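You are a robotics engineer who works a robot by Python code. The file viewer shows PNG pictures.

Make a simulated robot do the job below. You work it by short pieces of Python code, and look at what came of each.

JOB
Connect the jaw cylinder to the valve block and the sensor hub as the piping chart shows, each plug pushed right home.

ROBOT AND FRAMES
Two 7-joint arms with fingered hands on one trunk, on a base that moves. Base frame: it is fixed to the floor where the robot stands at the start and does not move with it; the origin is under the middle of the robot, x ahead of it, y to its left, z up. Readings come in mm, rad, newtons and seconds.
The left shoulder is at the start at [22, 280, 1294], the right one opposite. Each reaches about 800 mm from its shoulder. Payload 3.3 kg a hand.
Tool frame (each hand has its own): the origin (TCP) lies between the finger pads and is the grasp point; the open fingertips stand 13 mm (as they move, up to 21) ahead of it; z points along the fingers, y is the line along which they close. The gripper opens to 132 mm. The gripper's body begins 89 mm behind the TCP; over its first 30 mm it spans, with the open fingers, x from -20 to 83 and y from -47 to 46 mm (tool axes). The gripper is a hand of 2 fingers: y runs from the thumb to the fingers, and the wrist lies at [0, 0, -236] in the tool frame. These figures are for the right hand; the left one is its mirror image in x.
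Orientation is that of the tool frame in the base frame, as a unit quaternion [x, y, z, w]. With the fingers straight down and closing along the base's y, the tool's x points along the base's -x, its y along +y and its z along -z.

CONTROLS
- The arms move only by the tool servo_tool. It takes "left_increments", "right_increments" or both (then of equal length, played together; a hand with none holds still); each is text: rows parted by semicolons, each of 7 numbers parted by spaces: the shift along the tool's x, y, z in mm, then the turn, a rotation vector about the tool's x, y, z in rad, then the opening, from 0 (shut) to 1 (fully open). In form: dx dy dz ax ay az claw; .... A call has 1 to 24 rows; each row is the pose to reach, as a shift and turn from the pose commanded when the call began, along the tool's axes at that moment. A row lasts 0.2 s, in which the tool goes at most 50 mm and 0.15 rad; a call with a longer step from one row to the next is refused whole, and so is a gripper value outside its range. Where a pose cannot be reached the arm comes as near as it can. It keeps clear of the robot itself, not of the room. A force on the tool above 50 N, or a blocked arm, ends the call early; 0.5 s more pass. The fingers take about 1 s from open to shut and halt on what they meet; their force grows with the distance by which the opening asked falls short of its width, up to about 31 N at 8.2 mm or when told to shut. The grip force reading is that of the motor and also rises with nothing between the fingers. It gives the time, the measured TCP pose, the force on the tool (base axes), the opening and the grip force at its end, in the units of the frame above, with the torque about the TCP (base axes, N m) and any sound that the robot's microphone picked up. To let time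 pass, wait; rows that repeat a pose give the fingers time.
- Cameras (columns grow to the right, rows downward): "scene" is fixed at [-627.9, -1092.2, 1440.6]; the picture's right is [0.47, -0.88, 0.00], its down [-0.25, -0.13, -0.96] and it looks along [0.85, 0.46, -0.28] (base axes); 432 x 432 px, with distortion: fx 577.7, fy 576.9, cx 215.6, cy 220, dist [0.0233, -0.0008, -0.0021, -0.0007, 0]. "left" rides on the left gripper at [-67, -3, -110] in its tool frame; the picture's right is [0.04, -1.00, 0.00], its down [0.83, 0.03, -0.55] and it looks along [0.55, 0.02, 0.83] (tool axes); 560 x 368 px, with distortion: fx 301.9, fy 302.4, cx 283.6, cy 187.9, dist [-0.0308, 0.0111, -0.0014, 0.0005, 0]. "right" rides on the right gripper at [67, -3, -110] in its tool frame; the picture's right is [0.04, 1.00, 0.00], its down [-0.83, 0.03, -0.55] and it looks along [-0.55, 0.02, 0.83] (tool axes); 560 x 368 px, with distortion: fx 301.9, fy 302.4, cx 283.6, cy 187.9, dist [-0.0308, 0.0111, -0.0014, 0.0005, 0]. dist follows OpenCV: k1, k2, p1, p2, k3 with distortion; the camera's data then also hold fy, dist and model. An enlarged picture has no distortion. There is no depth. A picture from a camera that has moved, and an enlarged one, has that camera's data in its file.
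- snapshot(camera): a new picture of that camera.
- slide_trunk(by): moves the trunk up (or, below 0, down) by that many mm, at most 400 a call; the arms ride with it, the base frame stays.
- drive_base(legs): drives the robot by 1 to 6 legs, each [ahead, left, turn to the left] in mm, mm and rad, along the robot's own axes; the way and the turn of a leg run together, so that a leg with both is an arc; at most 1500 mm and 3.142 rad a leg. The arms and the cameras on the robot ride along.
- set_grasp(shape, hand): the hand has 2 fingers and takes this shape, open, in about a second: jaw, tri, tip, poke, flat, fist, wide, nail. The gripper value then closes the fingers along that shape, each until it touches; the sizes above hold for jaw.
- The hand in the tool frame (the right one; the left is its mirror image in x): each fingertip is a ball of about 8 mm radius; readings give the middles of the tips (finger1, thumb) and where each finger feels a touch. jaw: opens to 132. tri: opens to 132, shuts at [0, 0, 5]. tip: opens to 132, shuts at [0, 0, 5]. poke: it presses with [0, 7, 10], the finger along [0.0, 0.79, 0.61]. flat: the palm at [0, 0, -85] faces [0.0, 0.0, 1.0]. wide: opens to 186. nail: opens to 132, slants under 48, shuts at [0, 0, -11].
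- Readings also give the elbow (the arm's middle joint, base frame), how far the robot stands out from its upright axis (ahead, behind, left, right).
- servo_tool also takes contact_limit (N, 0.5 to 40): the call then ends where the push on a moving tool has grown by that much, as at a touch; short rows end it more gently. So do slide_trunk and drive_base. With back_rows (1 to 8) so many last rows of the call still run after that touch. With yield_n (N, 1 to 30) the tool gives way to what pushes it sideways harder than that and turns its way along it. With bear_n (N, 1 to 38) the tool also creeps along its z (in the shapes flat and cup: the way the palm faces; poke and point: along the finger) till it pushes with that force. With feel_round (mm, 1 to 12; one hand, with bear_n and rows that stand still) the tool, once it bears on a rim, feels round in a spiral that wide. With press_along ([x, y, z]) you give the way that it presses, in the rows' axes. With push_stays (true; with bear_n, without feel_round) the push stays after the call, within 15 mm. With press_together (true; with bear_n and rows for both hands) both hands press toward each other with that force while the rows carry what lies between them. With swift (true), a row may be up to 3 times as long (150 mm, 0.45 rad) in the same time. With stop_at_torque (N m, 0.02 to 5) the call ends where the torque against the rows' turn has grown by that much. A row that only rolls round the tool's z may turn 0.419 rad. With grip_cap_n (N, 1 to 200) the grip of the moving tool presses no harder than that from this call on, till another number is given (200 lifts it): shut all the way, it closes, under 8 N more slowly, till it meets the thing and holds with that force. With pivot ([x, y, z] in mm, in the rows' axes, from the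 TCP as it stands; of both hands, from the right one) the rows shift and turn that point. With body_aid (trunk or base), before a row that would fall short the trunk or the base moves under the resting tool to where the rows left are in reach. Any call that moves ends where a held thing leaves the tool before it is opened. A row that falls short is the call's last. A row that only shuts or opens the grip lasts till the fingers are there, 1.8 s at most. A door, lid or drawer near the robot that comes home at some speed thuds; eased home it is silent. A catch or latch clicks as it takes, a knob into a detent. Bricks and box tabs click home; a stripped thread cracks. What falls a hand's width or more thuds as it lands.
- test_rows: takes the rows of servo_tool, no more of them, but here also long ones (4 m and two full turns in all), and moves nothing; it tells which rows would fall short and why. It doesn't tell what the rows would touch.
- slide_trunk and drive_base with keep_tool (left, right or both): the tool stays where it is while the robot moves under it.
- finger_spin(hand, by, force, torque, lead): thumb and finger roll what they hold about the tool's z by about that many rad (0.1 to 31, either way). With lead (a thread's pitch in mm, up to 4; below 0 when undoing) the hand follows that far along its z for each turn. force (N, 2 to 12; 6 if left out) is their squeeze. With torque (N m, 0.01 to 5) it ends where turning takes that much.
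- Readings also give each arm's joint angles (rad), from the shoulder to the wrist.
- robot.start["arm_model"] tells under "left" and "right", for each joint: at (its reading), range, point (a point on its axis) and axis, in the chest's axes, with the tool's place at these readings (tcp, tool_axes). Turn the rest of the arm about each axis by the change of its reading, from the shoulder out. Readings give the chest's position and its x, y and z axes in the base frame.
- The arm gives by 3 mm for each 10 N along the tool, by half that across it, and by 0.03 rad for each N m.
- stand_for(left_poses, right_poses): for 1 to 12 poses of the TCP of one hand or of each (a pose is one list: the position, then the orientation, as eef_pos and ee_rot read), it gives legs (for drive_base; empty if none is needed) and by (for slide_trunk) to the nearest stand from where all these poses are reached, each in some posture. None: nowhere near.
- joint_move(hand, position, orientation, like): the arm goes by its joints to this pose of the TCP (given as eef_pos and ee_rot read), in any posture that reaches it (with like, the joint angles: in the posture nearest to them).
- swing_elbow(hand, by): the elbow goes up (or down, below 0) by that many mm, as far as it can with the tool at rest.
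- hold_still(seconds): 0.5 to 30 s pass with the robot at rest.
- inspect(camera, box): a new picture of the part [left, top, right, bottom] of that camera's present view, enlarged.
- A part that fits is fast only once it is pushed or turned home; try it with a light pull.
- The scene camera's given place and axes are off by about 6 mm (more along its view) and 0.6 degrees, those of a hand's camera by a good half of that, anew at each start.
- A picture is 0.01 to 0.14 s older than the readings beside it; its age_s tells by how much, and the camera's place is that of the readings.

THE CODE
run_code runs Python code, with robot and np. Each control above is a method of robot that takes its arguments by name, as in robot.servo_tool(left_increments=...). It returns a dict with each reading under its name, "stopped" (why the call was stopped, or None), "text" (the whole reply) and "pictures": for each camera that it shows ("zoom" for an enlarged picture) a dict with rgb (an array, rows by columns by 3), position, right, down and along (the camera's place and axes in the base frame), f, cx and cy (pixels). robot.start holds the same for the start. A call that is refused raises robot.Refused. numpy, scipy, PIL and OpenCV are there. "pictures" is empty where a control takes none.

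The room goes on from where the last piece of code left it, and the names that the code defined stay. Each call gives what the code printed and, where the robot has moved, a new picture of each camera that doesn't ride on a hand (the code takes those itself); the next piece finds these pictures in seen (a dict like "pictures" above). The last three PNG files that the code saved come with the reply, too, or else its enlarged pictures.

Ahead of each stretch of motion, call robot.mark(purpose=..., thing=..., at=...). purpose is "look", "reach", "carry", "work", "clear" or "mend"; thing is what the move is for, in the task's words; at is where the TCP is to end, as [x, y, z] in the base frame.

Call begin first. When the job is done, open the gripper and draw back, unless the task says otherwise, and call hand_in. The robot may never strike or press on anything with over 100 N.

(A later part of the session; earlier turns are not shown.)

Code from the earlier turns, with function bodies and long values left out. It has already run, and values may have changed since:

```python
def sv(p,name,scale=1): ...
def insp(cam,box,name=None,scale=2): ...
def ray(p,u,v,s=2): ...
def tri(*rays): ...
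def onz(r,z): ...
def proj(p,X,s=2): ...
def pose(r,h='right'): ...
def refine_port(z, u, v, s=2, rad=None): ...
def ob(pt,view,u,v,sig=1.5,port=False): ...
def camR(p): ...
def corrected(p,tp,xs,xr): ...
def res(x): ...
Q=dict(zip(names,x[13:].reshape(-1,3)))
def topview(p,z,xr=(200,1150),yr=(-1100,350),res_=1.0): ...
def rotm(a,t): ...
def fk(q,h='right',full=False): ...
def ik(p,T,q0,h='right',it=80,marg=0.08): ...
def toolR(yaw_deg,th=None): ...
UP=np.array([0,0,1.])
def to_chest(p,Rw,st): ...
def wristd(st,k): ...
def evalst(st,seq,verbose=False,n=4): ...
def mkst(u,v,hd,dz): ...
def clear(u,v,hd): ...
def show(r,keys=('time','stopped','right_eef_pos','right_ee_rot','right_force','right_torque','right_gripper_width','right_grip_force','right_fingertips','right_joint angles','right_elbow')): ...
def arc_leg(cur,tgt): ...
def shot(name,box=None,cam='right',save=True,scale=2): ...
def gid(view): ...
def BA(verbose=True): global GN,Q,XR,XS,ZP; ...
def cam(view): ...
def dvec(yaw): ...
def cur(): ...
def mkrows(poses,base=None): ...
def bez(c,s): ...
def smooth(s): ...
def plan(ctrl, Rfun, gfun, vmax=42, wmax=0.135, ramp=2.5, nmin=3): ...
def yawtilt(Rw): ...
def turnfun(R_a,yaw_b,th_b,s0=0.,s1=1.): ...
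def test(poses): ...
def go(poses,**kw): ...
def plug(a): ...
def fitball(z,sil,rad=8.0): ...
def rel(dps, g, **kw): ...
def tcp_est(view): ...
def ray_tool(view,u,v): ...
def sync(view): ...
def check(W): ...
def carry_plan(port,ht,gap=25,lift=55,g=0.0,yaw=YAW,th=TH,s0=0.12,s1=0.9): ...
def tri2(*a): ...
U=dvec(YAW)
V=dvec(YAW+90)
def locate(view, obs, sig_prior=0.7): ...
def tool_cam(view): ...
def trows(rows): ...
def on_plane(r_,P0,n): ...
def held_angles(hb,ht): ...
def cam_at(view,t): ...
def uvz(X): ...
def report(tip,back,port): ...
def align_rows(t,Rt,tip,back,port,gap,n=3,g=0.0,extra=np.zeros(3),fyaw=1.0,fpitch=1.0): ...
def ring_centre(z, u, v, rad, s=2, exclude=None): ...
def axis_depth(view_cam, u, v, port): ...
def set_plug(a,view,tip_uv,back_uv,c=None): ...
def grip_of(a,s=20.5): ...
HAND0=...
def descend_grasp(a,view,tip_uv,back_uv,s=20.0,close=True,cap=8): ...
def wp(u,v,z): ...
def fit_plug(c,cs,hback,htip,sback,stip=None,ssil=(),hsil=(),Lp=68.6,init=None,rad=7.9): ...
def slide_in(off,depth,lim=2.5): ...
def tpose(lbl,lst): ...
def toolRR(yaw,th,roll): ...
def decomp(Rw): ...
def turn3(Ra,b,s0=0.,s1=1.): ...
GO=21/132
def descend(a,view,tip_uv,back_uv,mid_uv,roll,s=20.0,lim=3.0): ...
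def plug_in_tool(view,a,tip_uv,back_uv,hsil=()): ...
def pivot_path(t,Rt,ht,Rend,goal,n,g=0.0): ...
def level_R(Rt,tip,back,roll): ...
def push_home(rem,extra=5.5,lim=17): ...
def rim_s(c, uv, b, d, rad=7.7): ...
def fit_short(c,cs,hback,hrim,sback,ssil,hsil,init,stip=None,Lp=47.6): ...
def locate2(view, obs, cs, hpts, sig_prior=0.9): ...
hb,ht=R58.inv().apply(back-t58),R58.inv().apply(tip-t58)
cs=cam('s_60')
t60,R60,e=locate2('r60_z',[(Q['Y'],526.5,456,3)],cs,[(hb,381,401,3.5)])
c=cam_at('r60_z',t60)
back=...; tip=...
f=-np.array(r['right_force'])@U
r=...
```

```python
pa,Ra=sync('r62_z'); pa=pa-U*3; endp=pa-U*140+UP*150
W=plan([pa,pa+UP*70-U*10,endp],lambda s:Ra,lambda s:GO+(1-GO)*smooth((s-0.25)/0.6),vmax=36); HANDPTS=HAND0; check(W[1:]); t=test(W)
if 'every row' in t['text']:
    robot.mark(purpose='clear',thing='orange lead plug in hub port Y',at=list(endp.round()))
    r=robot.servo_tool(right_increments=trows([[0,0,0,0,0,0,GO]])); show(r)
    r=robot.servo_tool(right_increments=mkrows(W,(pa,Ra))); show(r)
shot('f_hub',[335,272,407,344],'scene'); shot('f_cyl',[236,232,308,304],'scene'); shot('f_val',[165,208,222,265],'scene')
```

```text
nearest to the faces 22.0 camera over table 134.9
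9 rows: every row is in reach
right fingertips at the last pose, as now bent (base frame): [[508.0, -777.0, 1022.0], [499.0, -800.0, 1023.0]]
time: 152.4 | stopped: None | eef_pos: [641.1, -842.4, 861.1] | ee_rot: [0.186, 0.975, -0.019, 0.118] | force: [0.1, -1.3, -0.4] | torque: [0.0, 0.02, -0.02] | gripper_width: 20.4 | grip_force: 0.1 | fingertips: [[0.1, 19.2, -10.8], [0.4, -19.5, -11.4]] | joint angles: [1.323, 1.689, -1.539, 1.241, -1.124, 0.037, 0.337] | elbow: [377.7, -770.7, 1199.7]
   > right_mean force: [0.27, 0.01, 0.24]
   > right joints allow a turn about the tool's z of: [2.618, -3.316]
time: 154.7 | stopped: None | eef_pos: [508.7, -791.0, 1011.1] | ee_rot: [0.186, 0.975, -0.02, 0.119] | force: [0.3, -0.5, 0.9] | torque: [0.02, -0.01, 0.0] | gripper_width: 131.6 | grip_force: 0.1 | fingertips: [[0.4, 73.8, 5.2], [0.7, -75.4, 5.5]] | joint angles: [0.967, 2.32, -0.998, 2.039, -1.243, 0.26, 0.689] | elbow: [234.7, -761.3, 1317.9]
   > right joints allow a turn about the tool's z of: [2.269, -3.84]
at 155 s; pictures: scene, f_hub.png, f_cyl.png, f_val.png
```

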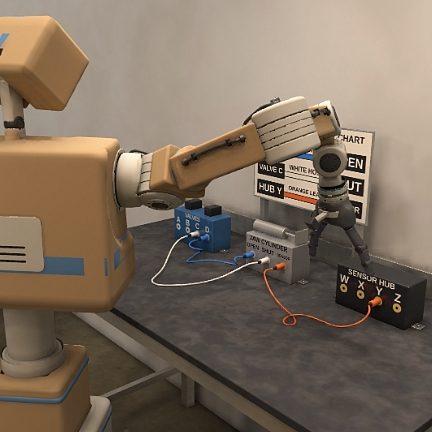

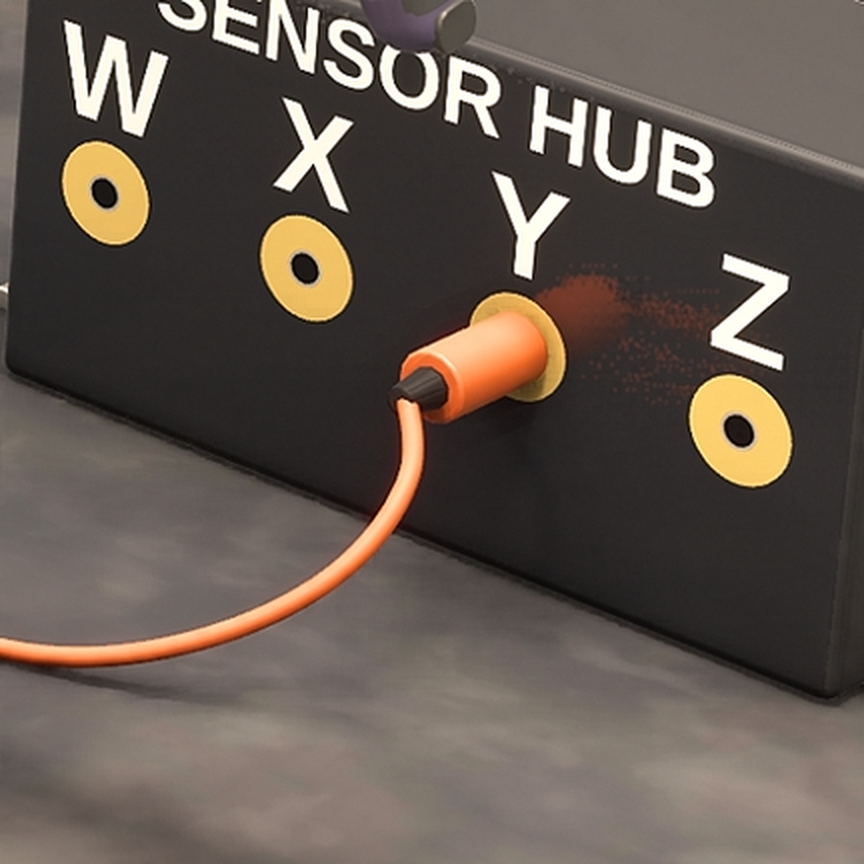

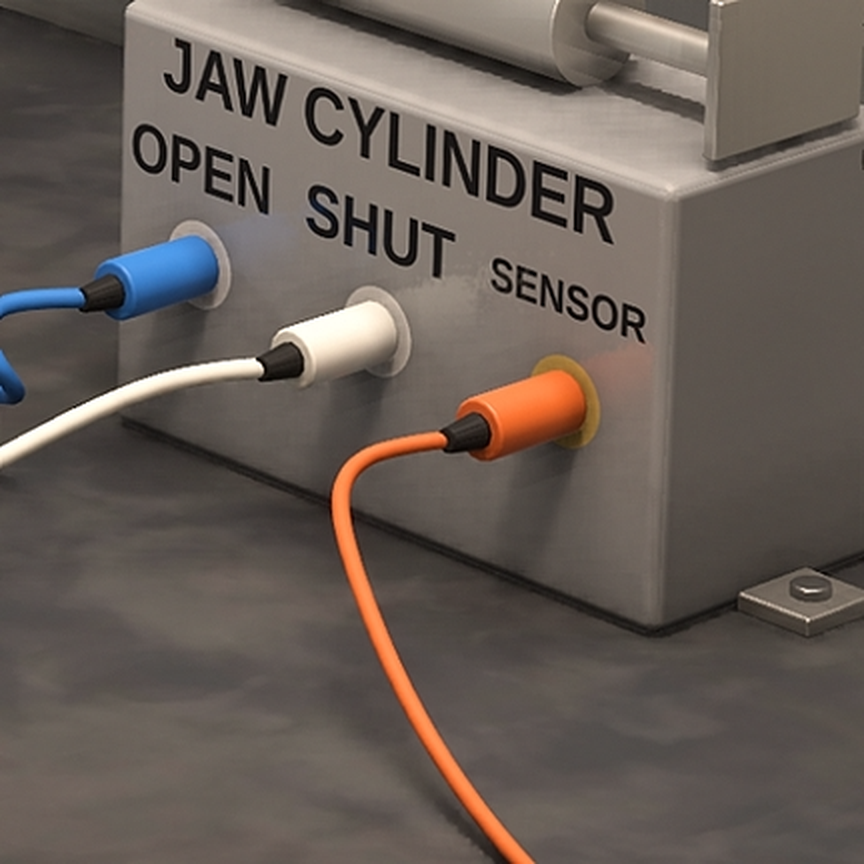

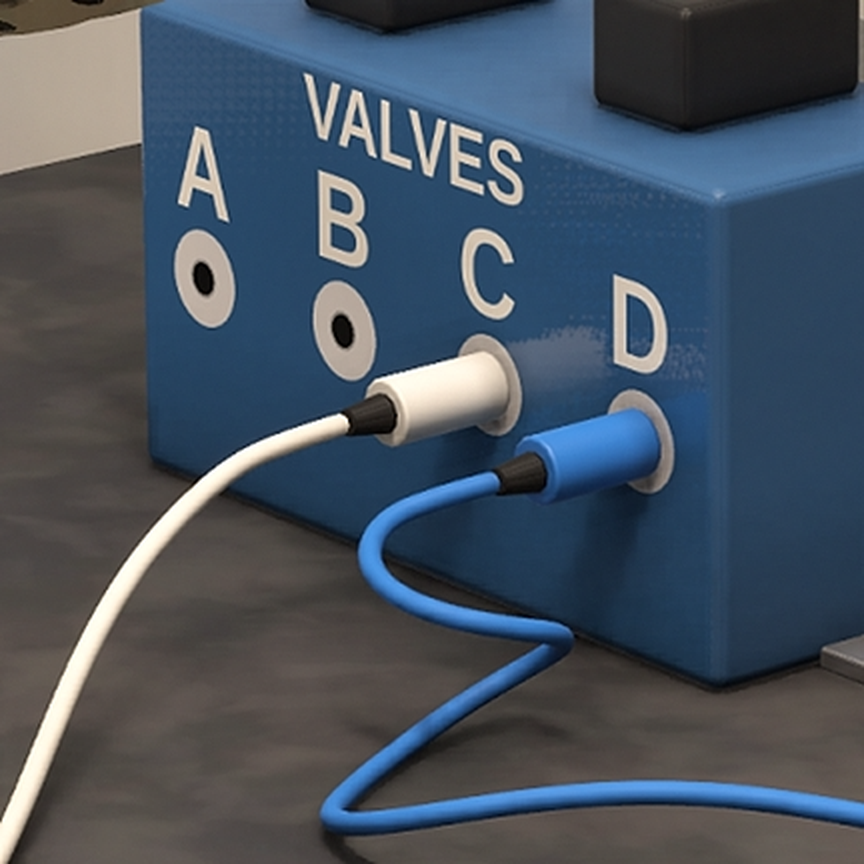

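Request:
hand_in()

```text
Handed in.
```

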